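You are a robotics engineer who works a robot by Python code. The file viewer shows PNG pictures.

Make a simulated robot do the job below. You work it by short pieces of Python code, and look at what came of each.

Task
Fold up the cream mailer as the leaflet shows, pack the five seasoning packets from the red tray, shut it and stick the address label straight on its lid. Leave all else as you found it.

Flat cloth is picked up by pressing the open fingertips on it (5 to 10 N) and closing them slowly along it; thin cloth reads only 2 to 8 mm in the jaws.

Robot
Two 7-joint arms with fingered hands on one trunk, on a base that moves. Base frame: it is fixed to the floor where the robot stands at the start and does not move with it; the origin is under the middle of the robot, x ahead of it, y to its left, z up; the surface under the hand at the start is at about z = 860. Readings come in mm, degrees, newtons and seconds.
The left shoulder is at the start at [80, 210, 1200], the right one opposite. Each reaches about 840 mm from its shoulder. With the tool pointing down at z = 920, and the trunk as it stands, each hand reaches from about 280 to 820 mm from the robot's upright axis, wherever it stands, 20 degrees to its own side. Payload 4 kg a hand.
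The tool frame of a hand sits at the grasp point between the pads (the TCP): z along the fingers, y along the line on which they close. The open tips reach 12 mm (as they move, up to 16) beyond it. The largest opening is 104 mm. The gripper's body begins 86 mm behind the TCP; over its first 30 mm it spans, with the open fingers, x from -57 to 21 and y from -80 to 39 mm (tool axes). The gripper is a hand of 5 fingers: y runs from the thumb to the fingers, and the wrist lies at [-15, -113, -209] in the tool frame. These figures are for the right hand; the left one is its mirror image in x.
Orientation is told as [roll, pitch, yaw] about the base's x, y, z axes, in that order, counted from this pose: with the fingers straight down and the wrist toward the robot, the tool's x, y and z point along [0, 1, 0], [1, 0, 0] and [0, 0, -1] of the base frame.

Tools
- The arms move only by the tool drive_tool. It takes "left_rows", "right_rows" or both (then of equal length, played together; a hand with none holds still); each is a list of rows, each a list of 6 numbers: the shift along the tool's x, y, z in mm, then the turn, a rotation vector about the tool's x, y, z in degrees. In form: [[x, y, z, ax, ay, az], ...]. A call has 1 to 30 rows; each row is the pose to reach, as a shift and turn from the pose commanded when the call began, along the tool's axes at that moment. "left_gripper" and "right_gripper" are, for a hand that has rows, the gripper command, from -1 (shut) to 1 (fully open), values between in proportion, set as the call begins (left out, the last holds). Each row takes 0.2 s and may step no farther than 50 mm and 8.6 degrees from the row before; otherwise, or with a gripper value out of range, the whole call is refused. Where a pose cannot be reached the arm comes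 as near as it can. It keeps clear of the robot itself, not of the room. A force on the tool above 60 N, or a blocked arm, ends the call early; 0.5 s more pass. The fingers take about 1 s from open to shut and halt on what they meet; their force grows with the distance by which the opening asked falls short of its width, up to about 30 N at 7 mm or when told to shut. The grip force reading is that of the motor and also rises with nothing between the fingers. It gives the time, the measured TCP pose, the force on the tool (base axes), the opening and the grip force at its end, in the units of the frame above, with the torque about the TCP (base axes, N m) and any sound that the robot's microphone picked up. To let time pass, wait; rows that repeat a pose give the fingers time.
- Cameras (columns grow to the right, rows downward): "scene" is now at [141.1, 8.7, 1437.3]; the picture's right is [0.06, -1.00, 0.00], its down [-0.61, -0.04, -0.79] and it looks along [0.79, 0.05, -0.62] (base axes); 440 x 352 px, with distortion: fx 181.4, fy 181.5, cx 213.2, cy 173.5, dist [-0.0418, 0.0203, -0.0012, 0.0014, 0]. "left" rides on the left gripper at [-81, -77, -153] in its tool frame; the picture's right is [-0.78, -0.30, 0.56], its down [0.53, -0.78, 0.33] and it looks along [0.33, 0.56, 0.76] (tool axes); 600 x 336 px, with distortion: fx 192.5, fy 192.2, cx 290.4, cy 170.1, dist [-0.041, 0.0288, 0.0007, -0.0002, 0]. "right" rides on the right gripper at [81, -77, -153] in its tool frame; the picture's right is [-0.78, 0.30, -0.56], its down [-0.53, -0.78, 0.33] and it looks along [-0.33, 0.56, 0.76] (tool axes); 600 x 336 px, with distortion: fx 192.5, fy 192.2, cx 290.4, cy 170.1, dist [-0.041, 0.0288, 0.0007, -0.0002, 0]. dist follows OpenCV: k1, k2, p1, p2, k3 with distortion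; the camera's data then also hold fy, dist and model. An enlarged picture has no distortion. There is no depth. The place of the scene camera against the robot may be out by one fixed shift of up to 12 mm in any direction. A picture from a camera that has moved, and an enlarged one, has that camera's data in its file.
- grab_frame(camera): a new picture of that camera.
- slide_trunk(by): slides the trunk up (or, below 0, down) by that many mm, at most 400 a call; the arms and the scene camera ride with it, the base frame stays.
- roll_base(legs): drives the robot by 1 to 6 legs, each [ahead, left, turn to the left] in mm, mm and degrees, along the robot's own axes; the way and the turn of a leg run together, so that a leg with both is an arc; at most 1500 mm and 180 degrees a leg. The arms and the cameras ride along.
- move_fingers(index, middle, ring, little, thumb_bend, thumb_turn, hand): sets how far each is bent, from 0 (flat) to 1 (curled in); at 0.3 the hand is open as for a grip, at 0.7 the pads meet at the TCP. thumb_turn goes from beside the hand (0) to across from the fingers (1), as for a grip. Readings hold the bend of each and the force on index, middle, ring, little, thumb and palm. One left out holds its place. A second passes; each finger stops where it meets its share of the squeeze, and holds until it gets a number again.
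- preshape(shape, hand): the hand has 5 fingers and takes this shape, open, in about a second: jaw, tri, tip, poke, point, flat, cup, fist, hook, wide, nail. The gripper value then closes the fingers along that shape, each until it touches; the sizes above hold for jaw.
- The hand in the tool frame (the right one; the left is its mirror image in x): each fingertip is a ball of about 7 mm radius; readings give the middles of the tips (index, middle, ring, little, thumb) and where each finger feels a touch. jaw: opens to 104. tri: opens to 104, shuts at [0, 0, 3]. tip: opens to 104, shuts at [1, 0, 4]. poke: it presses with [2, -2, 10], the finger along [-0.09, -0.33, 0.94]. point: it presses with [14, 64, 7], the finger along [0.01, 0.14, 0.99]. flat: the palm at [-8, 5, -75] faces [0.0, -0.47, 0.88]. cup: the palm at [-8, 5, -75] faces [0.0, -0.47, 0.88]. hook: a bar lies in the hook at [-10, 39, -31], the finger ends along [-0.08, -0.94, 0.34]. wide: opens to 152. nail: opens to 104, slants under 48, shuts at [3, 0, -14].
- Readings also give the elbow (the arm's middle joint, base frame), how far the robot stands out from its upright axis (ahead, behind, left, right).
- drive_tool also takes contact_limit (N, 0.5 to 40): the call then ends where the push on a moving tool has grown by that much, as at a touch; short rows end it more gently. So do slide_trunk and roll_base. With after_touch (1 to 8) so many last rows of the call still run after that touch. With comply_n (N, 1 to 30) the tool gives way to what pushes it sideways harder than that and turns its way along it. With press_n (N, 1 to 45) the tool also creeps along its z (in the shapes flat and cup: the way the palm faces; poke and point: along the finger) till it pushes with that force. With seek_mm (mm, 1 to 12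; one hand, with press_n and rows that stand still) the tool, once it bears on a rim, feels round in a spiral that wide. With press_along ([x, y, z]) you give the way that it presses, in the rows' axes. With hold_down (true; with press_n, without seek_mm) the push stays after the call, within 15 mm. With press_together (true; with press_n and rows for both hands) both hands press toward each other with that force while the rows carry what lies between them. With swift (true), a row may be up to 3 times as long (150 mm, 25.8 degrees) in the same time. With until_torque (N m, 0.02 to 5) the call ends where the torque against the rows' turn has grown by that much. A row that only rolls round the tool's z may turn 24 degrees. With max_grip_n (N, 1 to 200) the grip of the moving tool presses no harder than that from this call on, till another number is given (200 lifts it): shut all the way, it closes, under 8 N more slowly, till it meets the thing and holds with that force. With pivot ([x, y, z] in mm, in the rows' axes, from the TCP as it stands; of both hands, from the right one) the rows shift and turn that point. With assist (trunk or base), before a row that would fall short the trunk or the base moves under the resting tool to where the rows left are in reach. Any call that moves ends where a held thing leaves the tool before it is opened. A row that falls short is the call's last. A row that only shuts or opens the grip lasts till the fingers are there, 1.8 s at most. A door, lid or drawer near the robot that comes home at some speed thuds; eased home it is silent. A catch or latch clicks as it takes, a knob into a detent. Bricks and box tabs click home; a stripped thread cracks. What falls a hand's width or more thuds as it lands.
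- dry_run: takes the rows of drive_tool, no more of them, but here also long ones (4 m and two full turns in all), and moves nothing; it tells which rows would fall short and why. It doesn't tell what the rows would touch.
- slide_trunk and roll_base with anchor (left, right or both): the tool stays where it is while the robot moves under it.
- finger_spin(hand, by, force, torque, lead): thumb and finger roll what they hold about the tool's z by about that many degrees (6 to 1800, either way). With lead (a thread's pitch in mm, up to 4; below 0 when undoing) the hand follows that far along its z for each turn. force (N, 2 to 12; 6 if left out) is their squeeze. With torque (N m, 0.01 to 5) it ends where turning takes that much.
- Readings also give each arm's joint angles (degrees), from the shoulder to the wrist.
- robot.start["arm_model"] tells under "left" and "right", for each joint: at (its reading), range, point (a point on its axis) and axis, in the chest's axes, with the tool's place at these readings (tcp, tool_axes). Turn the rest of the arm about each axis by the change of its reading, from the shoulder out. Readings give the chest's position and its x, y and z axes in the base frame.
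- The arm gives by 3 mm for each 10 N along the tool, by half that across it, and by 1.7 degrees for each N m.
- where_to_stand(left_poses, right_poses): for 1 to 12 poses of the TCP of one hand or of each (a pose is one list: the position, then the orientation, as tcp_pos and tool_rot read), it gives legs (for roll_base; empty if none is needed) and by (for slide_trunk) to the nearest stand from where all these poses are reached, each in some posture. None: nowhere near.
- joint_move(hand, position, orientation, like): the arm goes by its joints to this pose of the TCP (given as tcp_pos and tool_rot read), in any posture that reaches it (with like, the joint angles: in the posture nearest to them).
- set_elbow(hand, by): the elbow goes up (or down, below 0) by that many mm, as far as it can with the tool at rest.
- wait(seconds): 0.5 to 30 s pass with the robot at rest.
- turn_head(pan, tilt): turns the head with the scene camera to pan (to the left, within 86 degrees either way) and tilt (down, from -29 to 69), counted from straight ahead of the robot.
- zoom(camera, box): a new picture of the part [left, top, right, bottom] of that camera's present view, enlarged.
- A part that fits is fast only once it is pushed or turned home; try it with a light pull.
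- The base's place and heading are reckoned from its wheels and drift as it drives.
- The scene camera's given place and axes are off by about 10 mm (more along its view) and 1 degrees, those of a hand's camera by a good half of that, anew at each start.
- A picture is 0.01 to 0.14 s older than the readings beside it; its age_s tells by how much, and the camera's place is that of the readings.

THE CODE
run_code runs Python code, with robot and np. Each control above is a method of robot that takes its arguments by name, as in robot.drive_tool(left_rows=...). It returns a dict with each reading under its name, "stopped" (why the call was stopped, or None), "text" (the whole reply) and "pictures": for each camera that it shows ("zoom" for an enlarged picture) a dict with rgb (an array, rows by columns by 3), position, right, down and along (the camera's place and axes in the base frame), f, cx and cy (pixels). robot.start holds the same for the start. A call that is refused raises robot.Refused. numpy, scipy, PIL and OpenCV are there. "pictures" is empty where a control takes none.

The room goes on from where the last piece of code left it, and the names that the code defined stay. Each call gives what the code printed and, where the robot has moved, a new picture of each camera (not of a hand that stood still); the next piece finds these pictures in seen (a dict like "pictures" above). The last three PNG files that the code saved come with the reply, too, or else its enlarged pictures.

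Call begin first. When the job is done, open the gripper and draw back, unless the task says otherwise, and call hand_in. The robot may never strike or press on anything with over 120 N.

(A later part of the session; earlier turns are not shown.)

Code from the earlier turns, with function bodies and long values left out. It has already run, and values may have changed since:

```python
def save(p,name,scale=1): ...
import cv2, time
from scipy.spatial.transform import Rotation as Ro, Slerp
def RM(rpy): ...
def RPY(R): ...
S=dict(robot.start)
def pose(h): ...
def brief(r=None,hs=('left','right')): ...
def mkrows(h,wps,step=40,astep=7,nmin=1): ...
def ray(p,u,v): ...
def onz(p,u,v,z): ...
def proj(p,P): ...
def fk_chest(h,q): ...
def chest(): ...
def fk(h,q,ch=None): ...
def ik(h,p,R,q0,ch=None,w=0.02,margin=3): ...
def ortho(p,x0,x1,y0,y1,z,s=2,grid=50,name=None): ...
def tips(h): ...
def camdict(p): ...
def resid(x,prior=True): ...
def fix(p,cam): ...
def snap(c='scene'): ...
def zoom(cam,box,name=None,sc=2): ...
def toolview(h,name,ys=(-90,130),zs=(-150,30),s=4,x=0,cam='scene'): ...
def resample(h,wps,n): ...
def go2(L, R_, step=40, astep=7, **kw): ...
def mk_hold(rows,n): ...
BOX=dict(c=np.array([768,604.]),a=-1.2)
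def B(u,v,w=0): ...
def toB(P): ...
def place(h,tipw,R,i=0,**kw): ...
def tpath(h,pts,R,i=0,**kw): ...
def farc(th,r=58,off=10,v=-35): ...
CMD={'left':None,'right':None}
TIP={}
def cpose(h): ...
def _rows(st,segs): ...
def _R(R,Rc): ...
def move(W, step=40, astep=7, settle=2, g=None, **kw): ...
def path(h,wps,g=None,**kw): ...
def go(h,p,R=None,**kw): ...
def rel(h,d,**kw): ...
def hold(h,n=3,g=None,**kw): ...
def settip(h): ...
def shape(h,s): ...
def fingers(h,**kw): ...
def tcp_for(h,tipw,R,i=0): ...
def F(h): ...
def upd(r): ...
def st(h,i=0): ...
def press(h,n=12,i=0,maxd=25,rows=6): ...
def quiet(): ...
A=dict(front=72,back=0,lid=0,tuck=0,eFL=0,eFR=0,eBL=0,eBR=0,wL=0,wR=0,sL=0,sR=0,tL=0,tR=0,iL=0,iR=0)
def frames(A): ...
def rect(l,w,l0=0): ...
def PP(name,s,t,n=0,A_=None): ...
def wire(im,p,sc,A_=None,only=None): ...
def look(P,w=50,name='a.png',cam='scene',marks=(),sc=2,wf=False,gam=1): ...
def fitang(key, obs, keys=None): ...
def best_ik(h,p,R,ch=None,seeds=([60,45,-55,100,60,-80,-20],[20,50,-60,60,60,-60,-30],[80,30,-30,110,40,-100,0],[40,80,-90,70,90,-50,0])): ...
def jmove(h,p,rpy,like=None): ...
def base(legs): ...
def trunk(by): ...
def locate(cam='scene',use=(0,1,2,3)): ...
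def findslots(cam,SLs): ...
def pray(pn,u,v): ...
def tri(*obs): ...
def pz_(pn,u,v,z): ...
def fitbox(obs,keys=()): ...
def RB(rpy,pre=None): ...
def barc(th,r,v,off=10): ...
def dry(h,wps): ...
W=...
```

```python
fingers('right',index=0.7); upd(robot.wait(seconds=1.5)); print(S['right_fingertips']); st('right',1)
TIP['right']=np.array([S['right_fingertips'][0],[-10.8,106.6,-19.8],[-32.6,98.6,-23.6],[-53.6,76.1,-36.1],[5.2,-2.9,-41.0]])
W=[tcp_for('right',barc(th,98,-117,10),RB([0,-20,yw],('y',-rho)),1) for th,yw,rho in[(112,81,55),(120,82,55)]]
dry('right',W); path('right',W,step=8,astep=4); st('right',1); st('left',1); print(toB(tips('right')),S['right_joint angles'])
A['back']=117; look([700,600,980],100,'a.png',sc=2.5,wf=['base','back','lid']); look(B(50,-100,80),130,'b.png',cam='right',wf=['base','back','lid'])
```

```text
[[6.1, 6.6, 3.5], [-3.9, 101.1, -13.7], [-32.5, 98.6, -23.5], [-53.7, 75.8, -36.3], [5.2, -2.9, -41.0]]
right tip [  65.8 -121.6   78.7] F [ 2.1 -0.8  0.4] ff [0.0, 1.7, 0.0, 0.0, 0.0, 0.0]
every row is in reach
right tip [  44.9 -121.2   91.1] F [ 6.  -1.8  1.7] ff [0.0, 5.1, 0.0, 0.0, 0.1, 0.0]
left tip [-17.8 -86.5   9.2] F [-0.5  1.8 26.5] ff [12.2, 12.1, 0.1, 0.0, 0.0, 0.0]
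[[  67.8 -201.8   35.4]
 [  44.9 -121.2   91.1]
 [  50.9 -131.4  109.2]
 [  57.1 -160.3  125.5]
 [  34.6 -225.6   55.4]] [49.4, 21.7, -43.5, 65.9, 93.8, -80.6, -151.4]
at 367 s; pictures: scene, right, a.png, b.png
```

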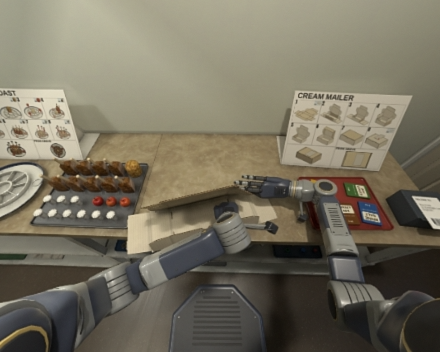

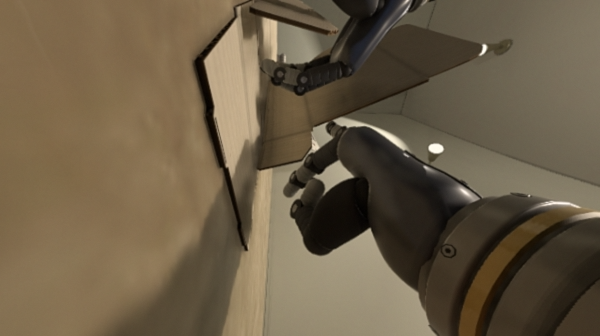

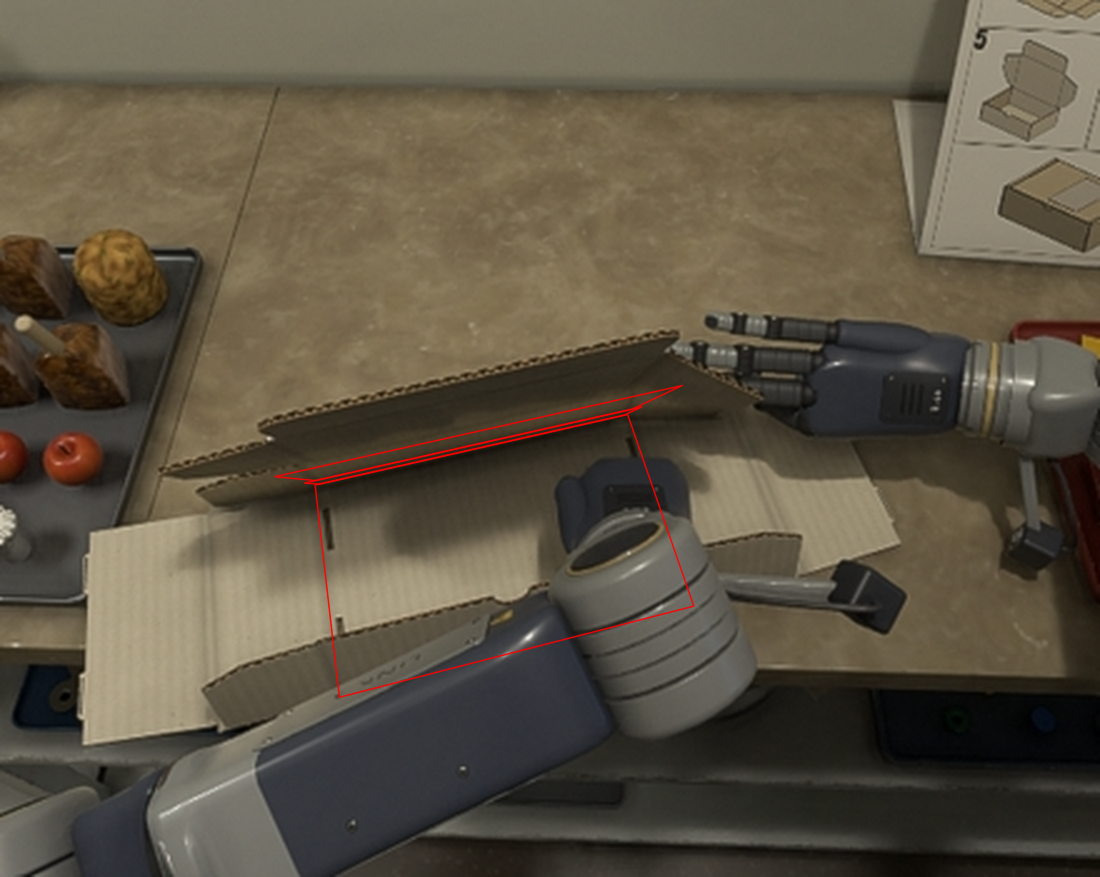

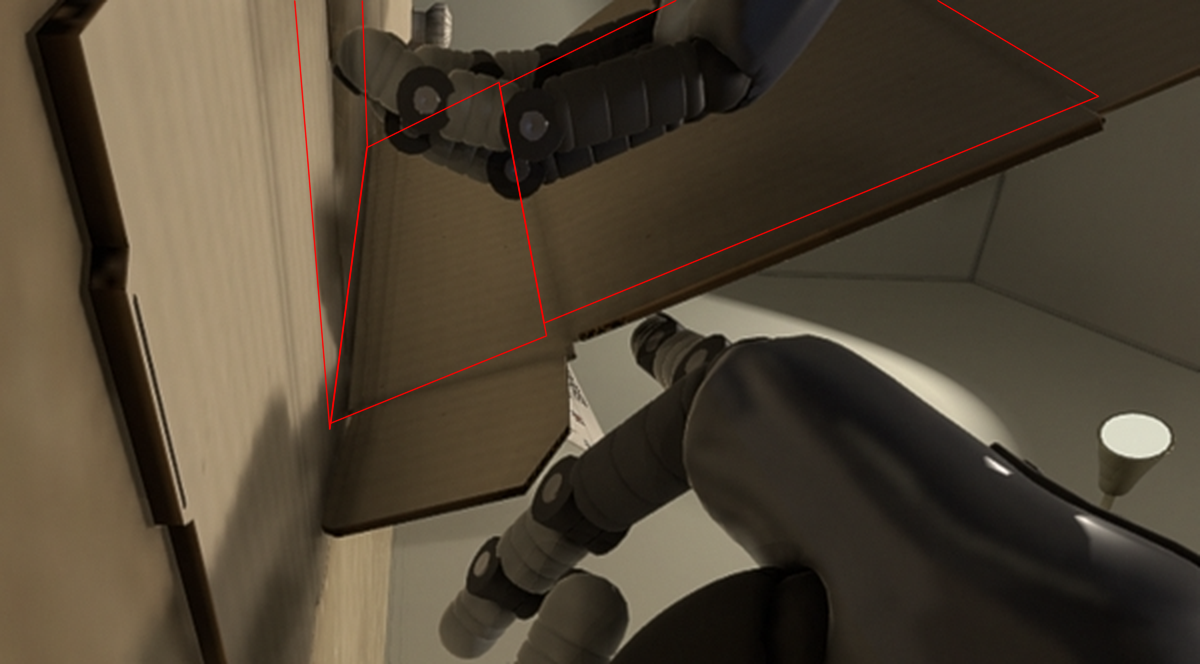

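```python
W=[tcp_for('right',barc(th,96,-117,10),RB([0,-20,yw],('y',-rho)),1) for th,yw,rho in[(105,82,52),(90,82,46),(75,82,40),(62,82,35)]]
dry('right',W); path('right',W,step=10,astep=4); st('right',1); st('left',1); print(toB(tips('right')),S['right_joint angles'])
A['back']=78; look([720,600,980],100,'a.png',sc=2.5,wf=['base','back','lid','eBR','wR']); look(B(70,-100,80),130,'b.png',cam='right',wf=['base','back','lid'])
```

```text
every row is in reach
right tip [ 127.  -118.4   81.1] F [0.1 0.  0.1] ff [0.0, 0.0, 0.1, 0.0, 0.0, 0.0]
left tip [-19.4 -85.6   7.4] F [ 0.2  1.3 23.9] ff [10.4, 14.1, 0.0, 0.0, 0.0, 0.0]
[[ 136.7 -202.1   16.5]
 [ 127.  -118.4   81.1]
 [ 143.8 -131.2   91.4]
 [ 155.8 -159.7  104.8]
 [ 112.7 -226.4   46.6]] [29.0, 42.3, -42.3, 41.3, 97.9, -76.2, -136.9]
at 371 s; pictures: scene, right, a.png, b.png
```

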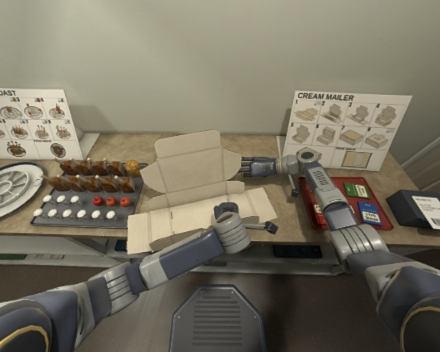

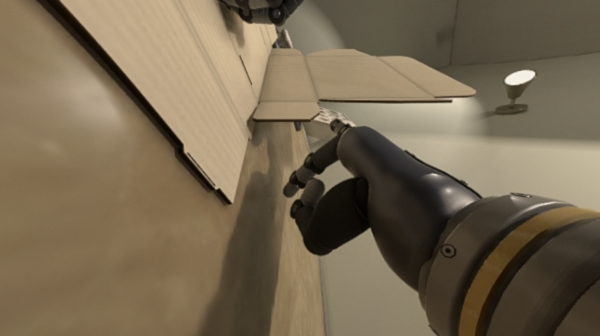

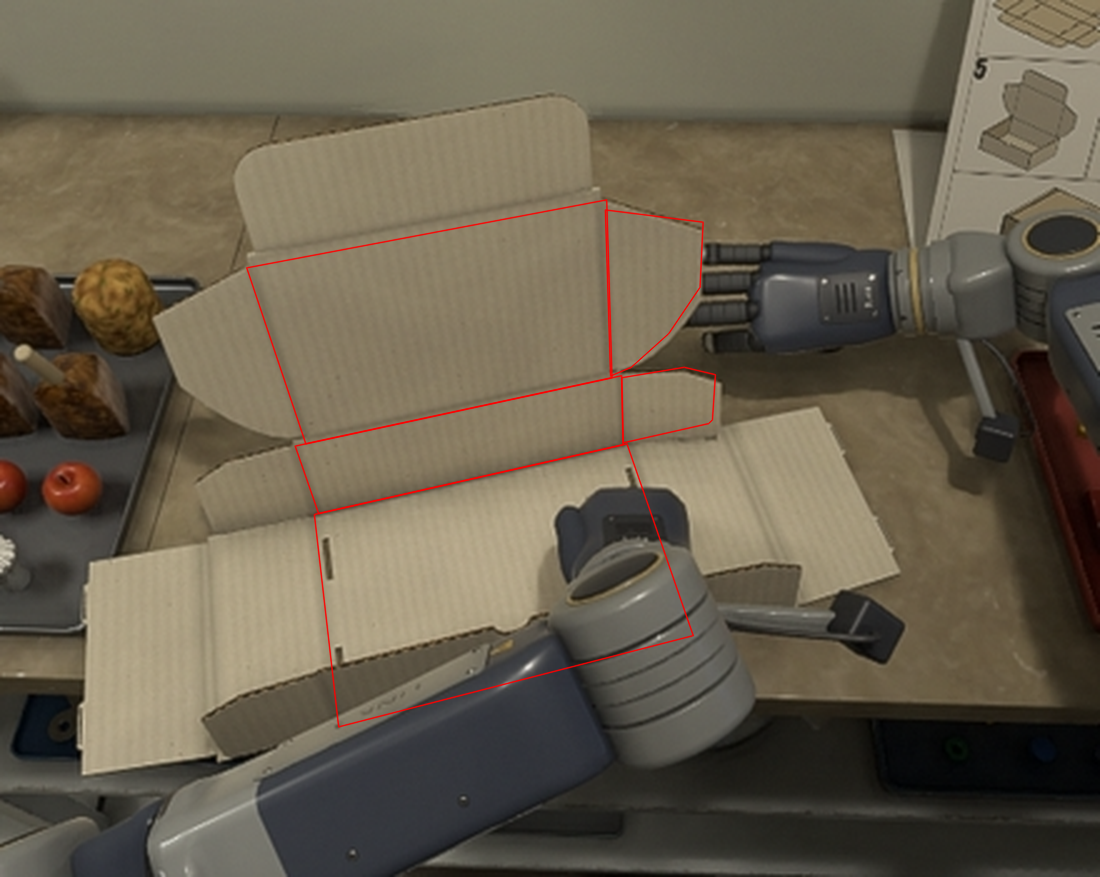

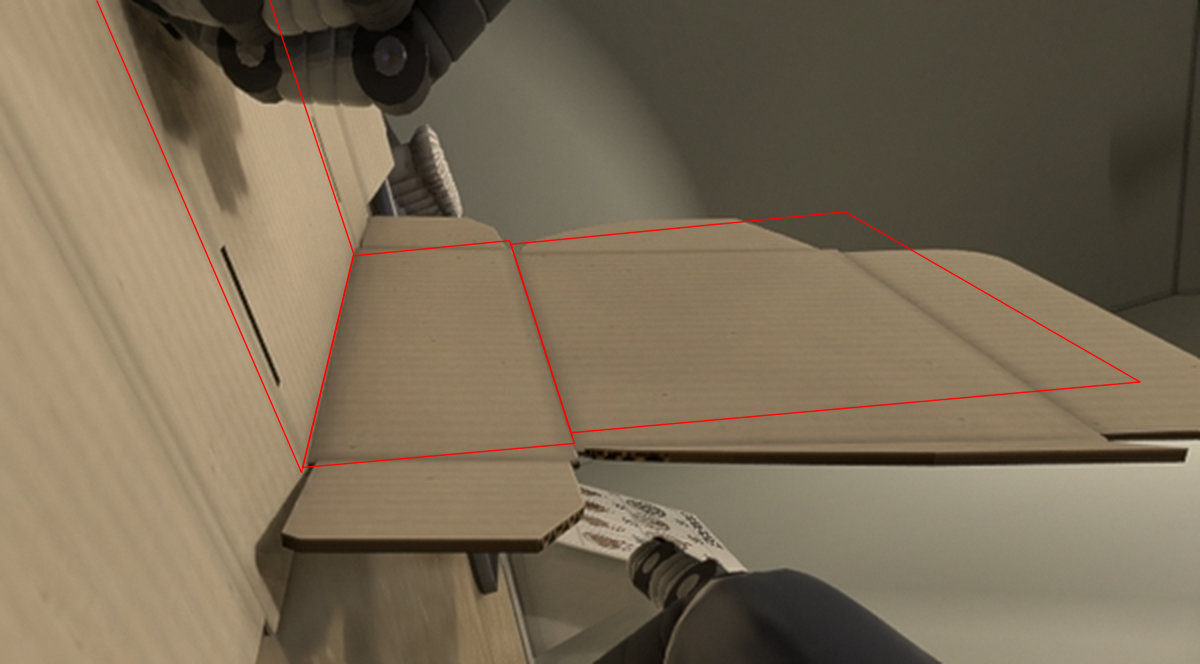

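```python
A.update(back=74,eBR=12,wR=10)
W=[tcp_for('right',barc(62,100,-88,12),RB([0,-20,85],('y',-35)),1)]
dry('right',W); path('right',W,step=8,astep=4); st('right',1)
W=[tcp_for('right',barc(th,100,-88,10),RB([0,-20,85],('y',-rho)),1) for th,rho in[(80,38),(95,42),(110,48),(120,52)]]
path('right',W,step=10,astep=4); st('right',1); st('left',1); print(toB(tips('right')),S['right_joint angles'])
A['back']=117; look(B(50,-100,80),130,'b.png',cam='right',wf=['base','back','lid'])
W=[tcp_for('right',barc(th,100,-88,10),RB([0,-20,85],('y',-rho)),1) for th,rho in[(127,54),(134,56)]]
path('right',W,step=6,astep=4); st('right',1); st('left',1)
A['back']=128; look(B(30,-100,80),150,'c.png',cam='right',wf=['base','back','lid'])
```

```text
every row is in reach
right tip [133.2 -87.3  81.8] F [-0.5  0.4  0.2] ff [0.0, 0.0, 0.1, 0.0, 0.0, 0.0]
right tip [ 35.2 -87.  107.2] F [6.4 0.7 6.8] ff [10.0, 0.0, 0.0, 0.0, 0.0, 0.0]
left tip [-19.6 -85.3  10.4] F [-1.2  0.9 27.3] ff [15.1, 10.5, 0.0, 0.0, 0.0, 0.0]
[[  65.8 -172.    41.3]
 [  35.2  -87.   107.2]
 [  49.8  -98.6  112.9]
 [  58.  -126.3  130.2]
 [  34.9 -196.    64.6]] [48.9, 21.3, -47.8, 71.8, 90.0, -78.2, -144.6]
OFF right [ 6.5  2.2 10.6] [ 0.5  0.5 -1.1] [17.4, 6.4, 23.9] []
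right tip [ 21.3 -87.2  88.6] F [18.4  6.  23.4] ff [28.0, 0.0, 0.1, 0.1, 0.0, 0.1]
left tip [-20.6 -85.7  13.8] F [-2.3 -0.4 26.7] ff [21.8, 4.6, 0.0, 0.0, 0.0, 1.1]
at 377 s; pictures: scene, right, left, b.png, c.png
```

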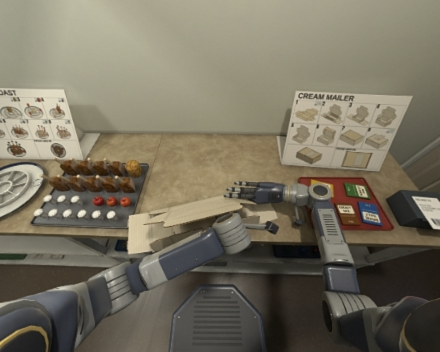

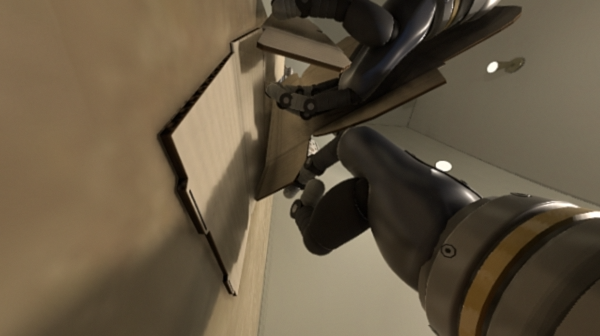

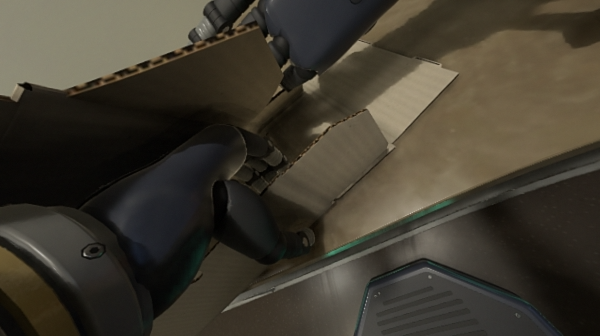

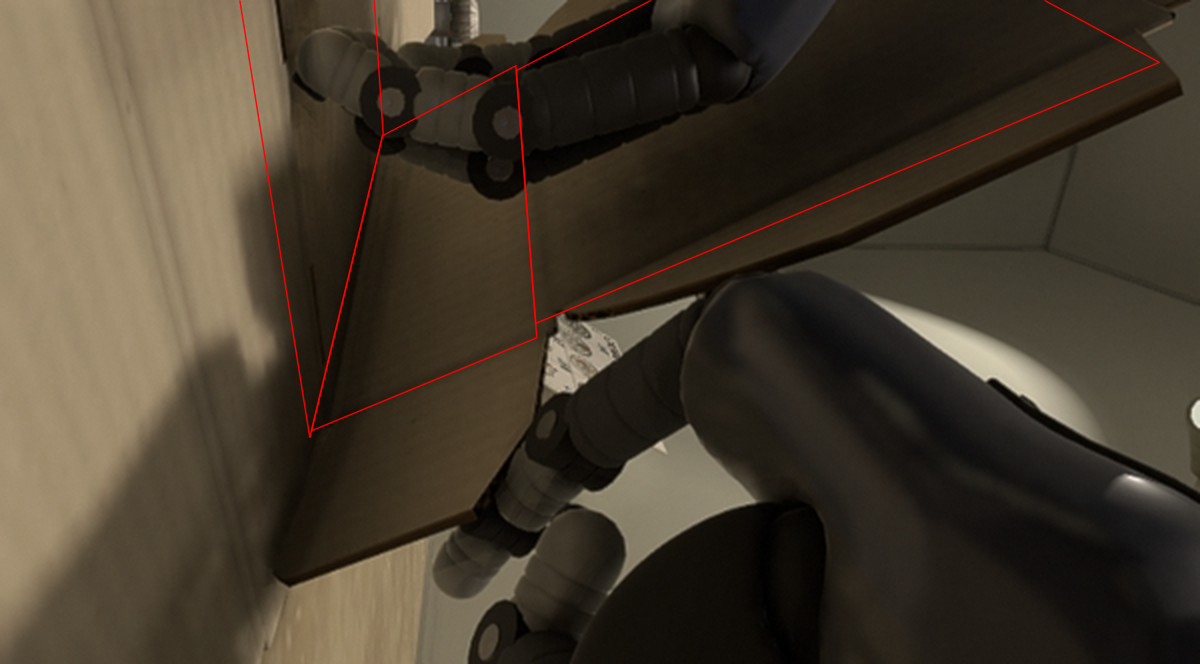

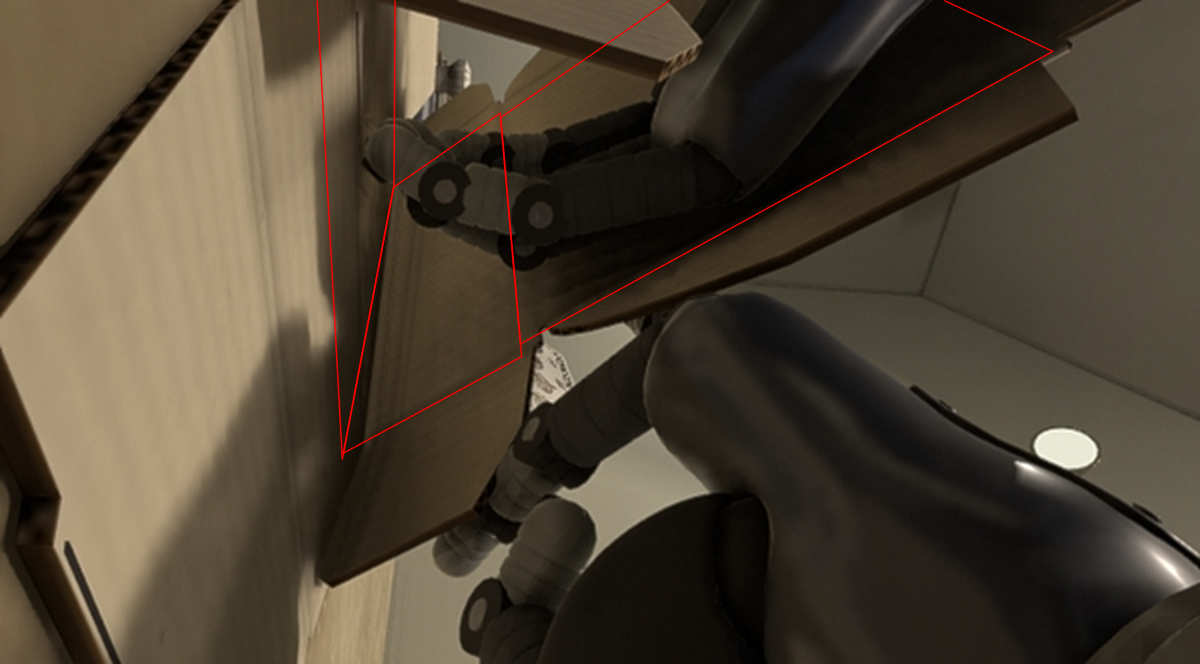

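```python
W=[tcp_for('right',barc(th,100,-88,10),RB([0,-20,85],('y',-rho)),1) for th,rho in[(120,52),(105,46),(90,40),(70,35)]]
path('right',W,step=12,astep=4); st('right',1); st('left',1)
A['back']=88; look([720,600,980],100,'a.png',sc=2.5,wf=['base','back','lid','eBR','wR']); look(B(70,-100,80),130,'b.png',cam='right',wf=['base','back','lid'])
```

```text
right tip [119.5 -88.4  87.6] F [ 0.3 -0.2 -0.1] ff [0.1, 0.1, 0.1, 0.1, 0.1, 0.0]
left tip [-19.3 -85.8   7.7] F [ 0.4  0.6 23.6] ff [15.5, 8.8, 0.1, 0.0, 0.2, 0.0]
at 379 s; pictures: scene, right, left, a.png, b.png
```

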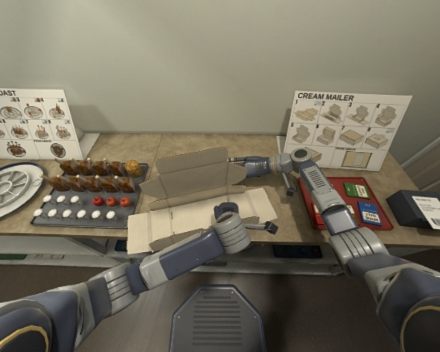

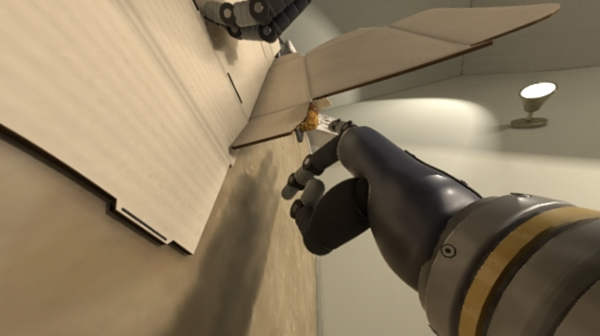

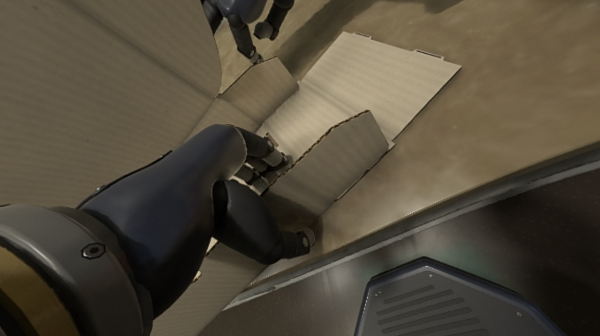

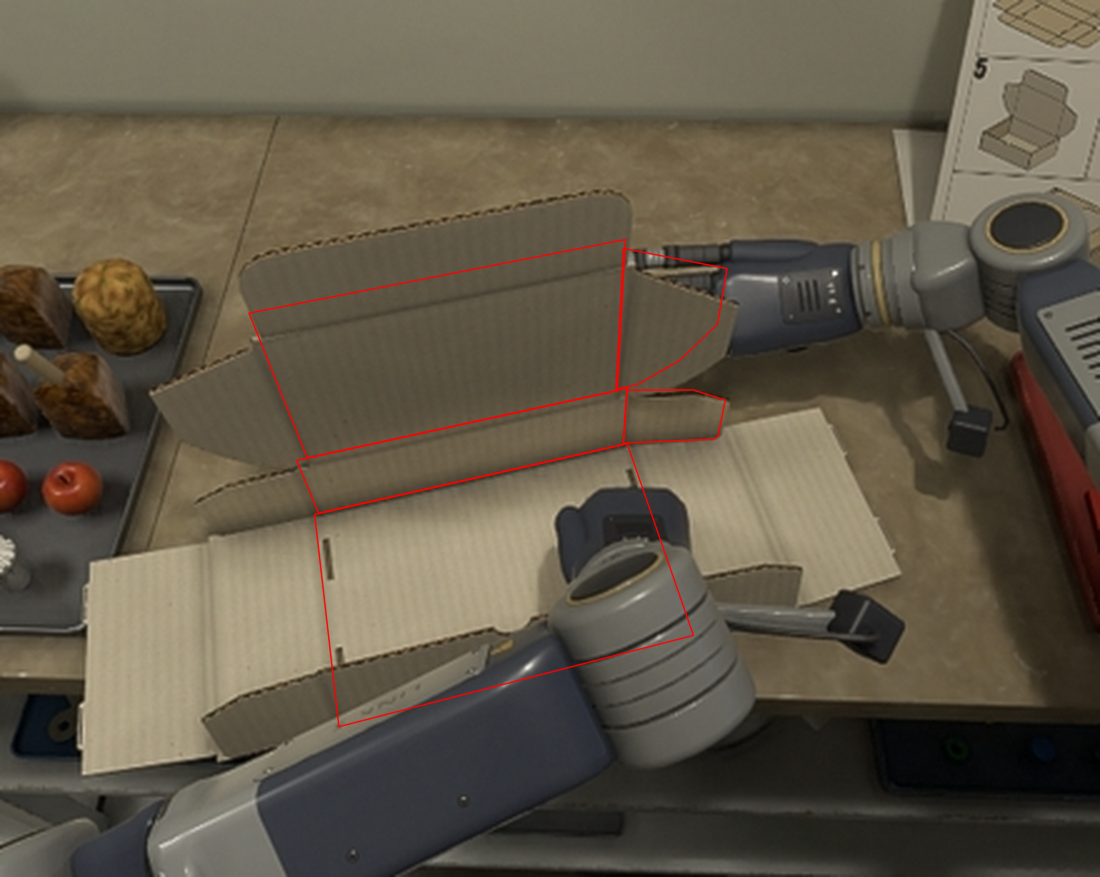

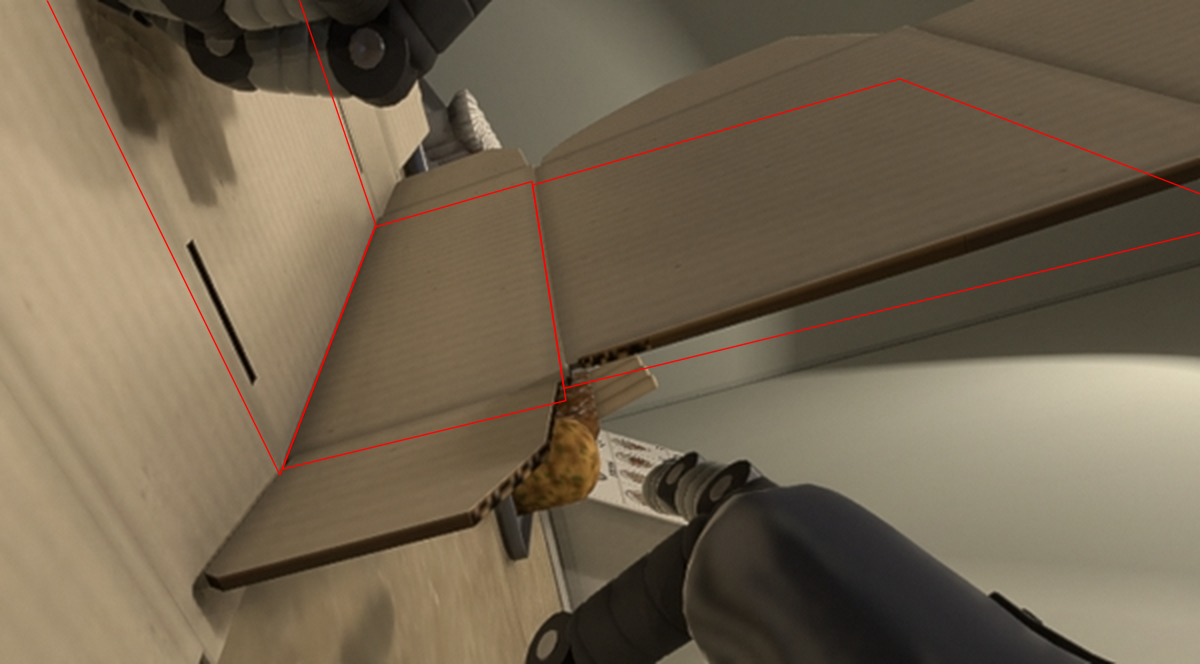

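```python
A.update(back=93.5,eBR=12,wR=8)
p,R=cpose('right')
path('right',[(p+[-10,-70,20],None),([720,330,1010],[0,-10,80])]); print(S['right_joint angles'])
CMD['left']=None; rel('left',[0,0,45],step=15); hold('left',2)
path('left',[(B(-63,-45,52),RB([0,0,-3]))],step=15); st('left')
hold('left',8,g=-1,max_grip_n=25); st('left'); print(S['left_fingertips'])
locate(); A['front']=102; look([700,620,900],105,'a.png',sc=2.5,wf=True)
```

```text
[63.8, 43.3, -51.4, 87.6, 84.0, -102.2, -69.0]
OFF left [ -1.5  -0.4 -12.7] [ 0.6  2.3 -0.2] [-0.5, -0.8, -0.3] []
left tip [-30.6 -52.3  47.9] F [0.1 0.8 0.3] ff [0.1, 0.0, 0.1, 0.0, 0.0, 0.1]
left tip [-61.4 -51.9  47.6] F [-0.1 -0.   0. ] ff [15.5, 4.2, 2.6, 0.1, 22.4, 0.1]
[[-7.7, 1.6, 4.3], [9.5, 2.0, 2.7], [28.7, -0.4, 0.2], [41.6, 0.6, -11.9], [-0.4, -10.6, 0.8]]
scene []
at 389 s; pictures: scene, right, left, a.png
```

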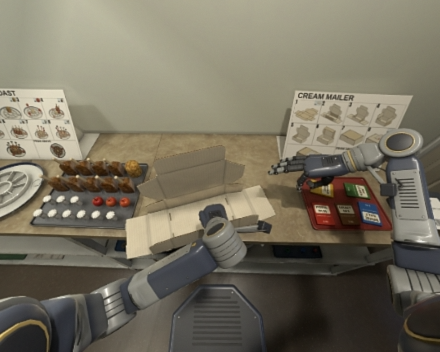

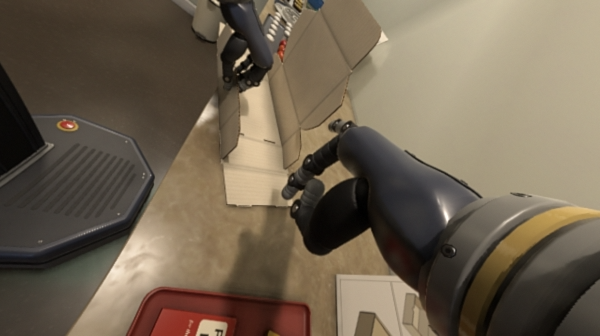

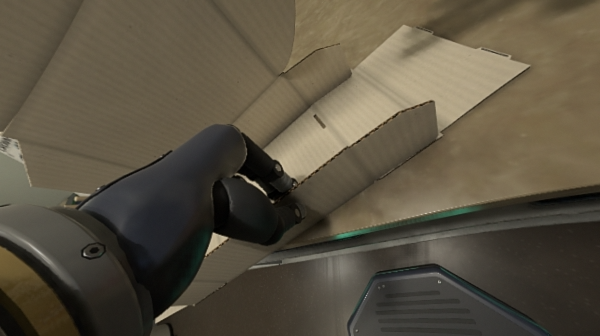

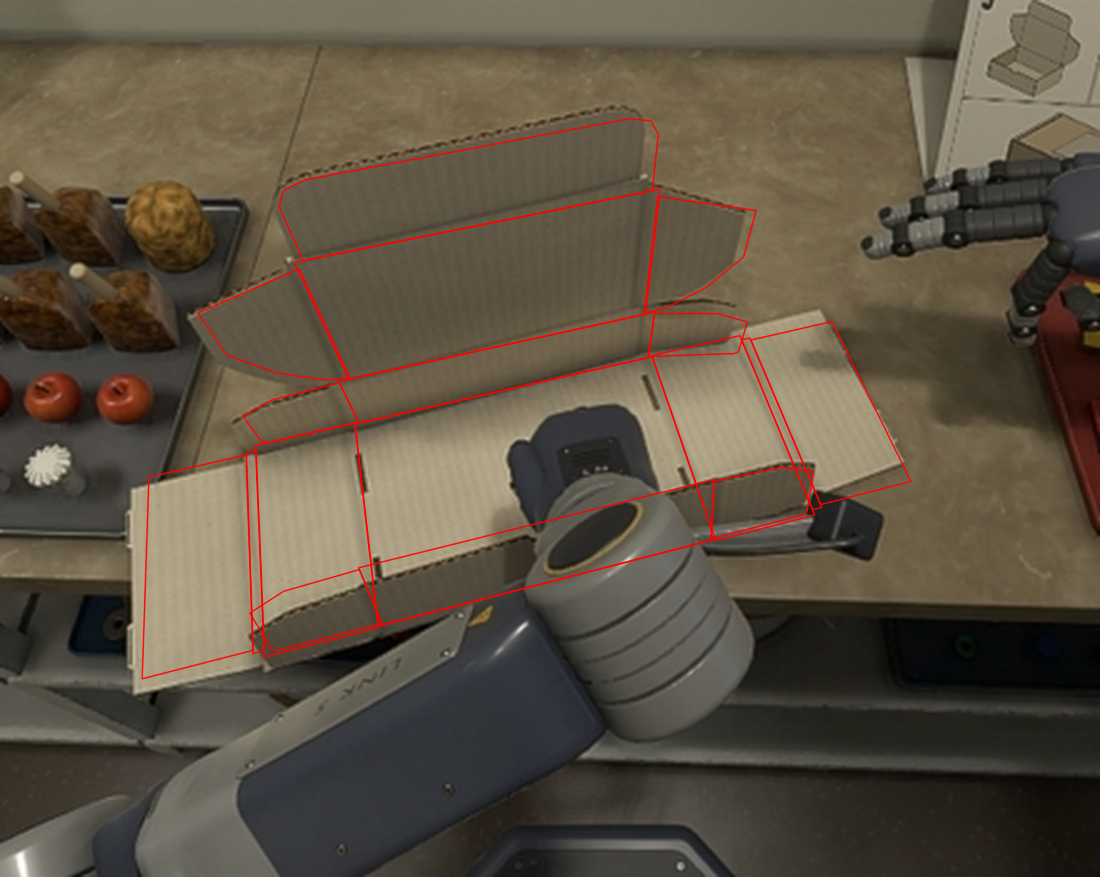

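```python
def findslots(cam,SLs=None):
    s=snap(cam); H,W=s['rgb'].shape[:2]; out=[]
    for side,sg in enumerate((1,-1)):
        pts=np.array([B(a,sg*110+b) for a in(-85,85) for b in(-35,35)])
        if np.any((pts-s['position'])@s['along']<30): continue
        uv=proj(s,pts); lo=np.maximum(uv.min(0),0); hi=np.minimum(uv.max(0),[W,H])
        if np.any(hi-lo<8): continue
        p=zoom(cam,[lo[0],lo[1],hi[0],hi[1]])
        U,V=np.meshgrid(np.arange(85,-85,-1/3),sg*110+np.arange(35,-35,-1/3),indexing='ij')
        o=B(0,0); eu=B(1,0)-o; ev=B(0,1)-o; uv=proj(p,o+U.reshape(-1,1)*eu+V.reshape(-1,1)*ev).astype(np.float32)
        g=cv2.remap(np.ascontiguousarray(p['rgb']),uv[:,0].reshape(U.shape),uv[:,1].reshape(U.shape),cv2.INTER_CUBIC).astype(float).mean(2)
        bg=cv2.medianBlur(g.astype(np.uint8),51).astype(float)
        n,lab,st_,cen=cv2.connectedComponentsWithStats((g<bg*0.74).astype(np.uint8))
        for i in range(1,n):
            w_,h_=st_[i,2]/3,st_[i,3]/3
            if 29<h_<35 and 2.5<w_<11 and st_[i,4]>300:
                u,v=85-cen[i,1]/3,sg*110+35-cen[i,0]/3; out.append((cam,2*side+(0 if u>0 else 1),0,0,0,B(u,v)))
    print(cam,[(o[1],o[5][:2]) for o in out]); return out
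p,R=cpose('left'); print(p,RPY(R))
path('left',[(p+[-5,-50,3],None),([601,531,p[2]+3],[0,0,-7]),([601,531,p[2]-1],[0,0,-7])],step=8,astep=2); st('left'); print(S['left_joint angles'])
BOX.update(c=np.array([665.,576]),a=-1); locate(); look([700,600,900],105,'a.png',sc=2.5,wf=True)
```

```text
[633.7 581.  914.8] [-0.4 -0.  11.8]
left tip [-107.4  -92.4   47.2] F [0.2 0.6 0.6] ff [18.7, 2.7, 1.1, 0.0, 22.2, 0.0]
[9.6, 14.2, -81.1, 109.4, -19.3, -95.1, 61.2]
scene [(0, array([684.1, 696.4])), (2, array([712.5, 477.6]))]
BOX [659.2 581.9] 7.38 res 0.2
at 393 s; pictures: scene, left, a.png
```

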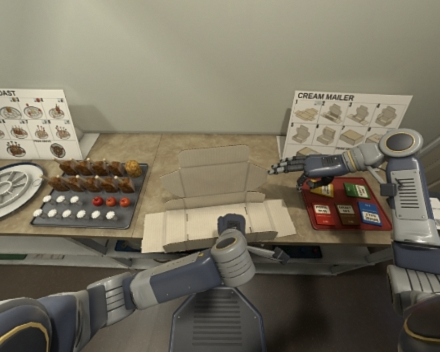

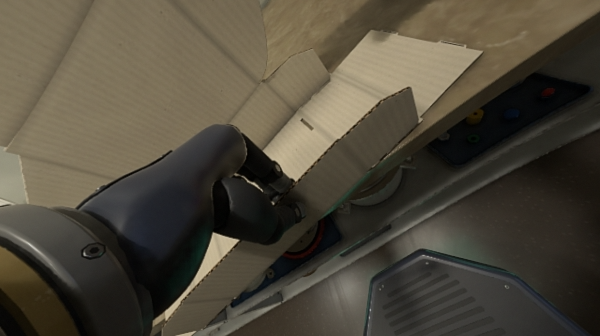

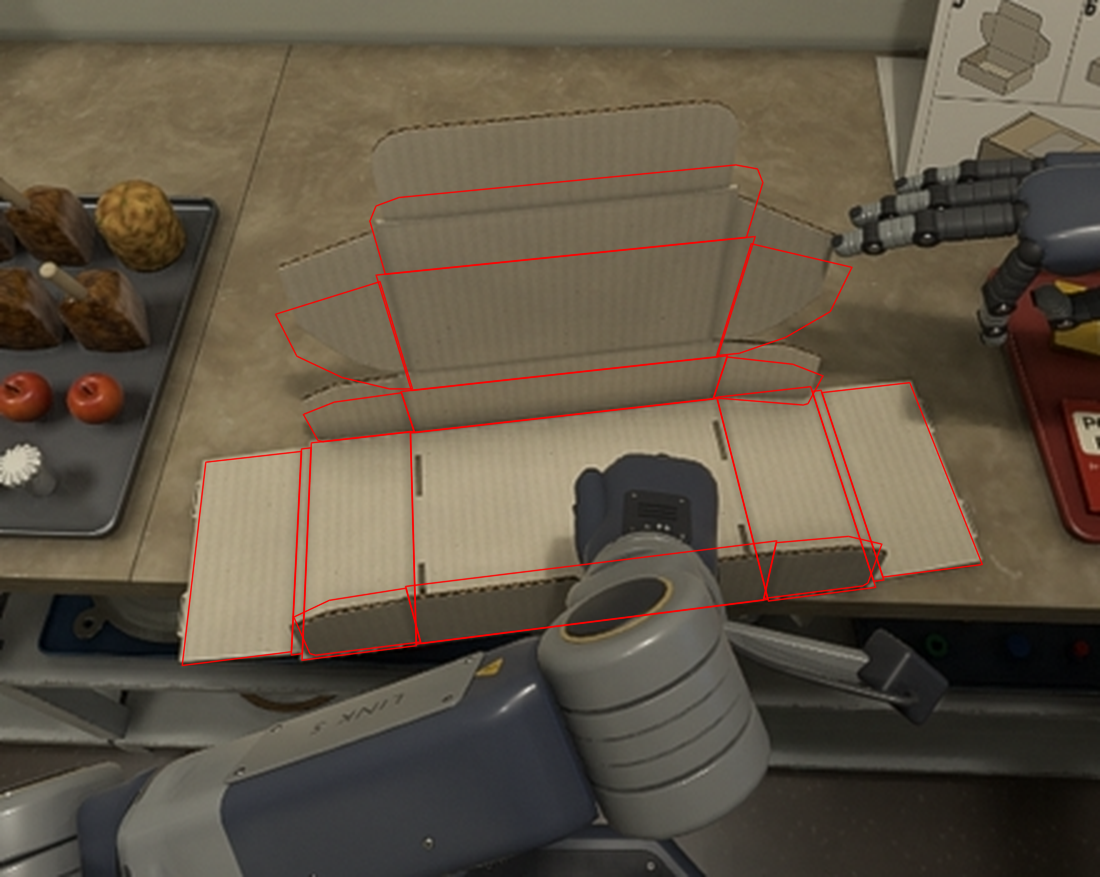

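```python
for i in range(3):
    p,R=cpose('left'); da=-0.9-BOX['a']
    if abs(da)<0.7: break
    go('left',p,Ro.from_euler('z',da*1.1,degrees=True).as_matrix()@R,astep=1.5); BOX['a']+=da*.7; locate()
print(pose('left')[0],S['left_tool_rot'])
d=np.array([664,577])-BOX['c']; rel('left',[d[0],d[1],0],step=4); BOX['c']+=d; locate()
hold('left',5,g=0); rel('left',[0,0,90]); locate()
A['back']=85; look([700,600,900],105,'a.png',sc=2.5,wf=True)
```

```text
scene [(0, array([712. , 677.7])), (2, array([700.7, 457.5]))]
BOX [667.  569.6] -2.93 res 0.1
scene [(0, array([712.4, 677.5])), (2, array([699.8, 457.1]))]
BOX [666.8 569.6] -3.28 res 0.1
scene [(0, array([712.3, 677.6])), (2, array([699.7, 457.3]))]
BOX [666.7 569.7] -3.28 res 0.1
[600.2 529.8 915.1] [0.4, 0.3, -11.3]
scene [(0, array([713.7, 681.7])), (2, array([695.6, 461.7]))]
BOX [665.4 574.9] -4.71 res 0.1
scene [(0, array([713.8, 681.8])), (2, array([695.7, 461.6]))]
BOX [665.5 575. ] -4.7 res 0.2
at 401 s; pictures: scene, left, a.png
```

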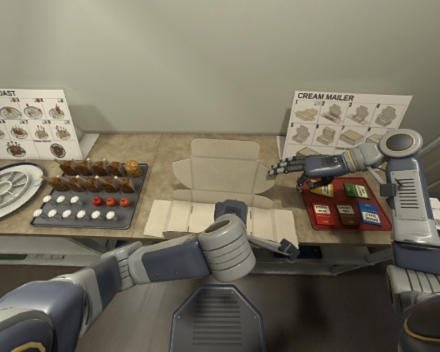

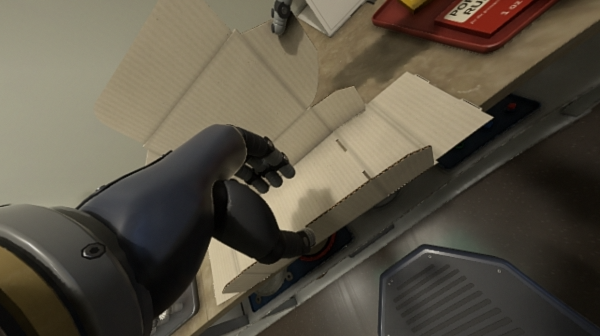

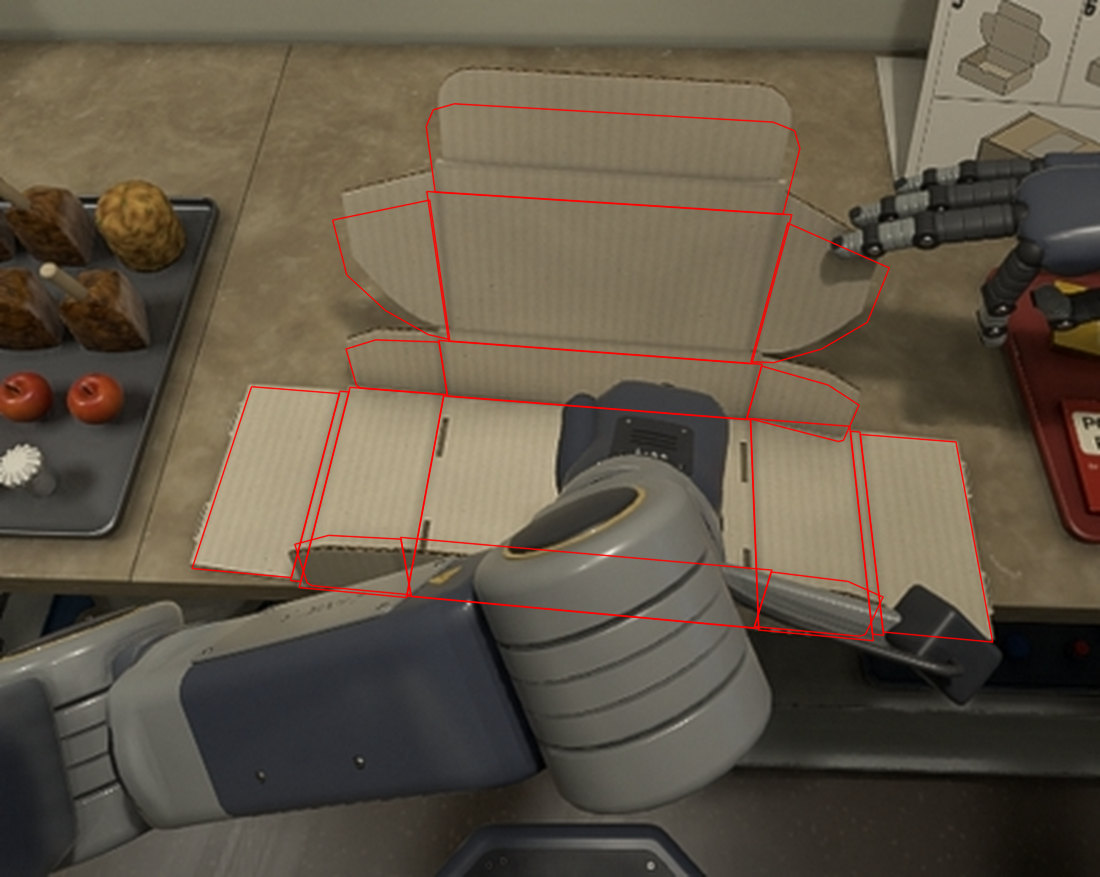

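```python
go('left',[620,760,1060],[0,0,-45]); go('right',[640,330,1030],[0,-10,70]); print(S['left_joint angles'])
fitang(['back'],[('a','lid',147,106,436,160),('a','lid',147,-106,785,181)])
look([700,580,920],80,'b.png',sc=2.5,wf=True); print(S['time_s'])
upd(robot.wait(seconds=20))
look([700,580,920],80,'c.png',sc=2.5,wf=True)
```

```text
[69.9, 29.1, -58.9, 134.2, 57.5, -106.5, -14.8]
{'back': 77.1} res [-0.3 -0.5  1.8  0.1]
405.0
at 425 s; pictures: scene, right, left, b.png, c.png
```

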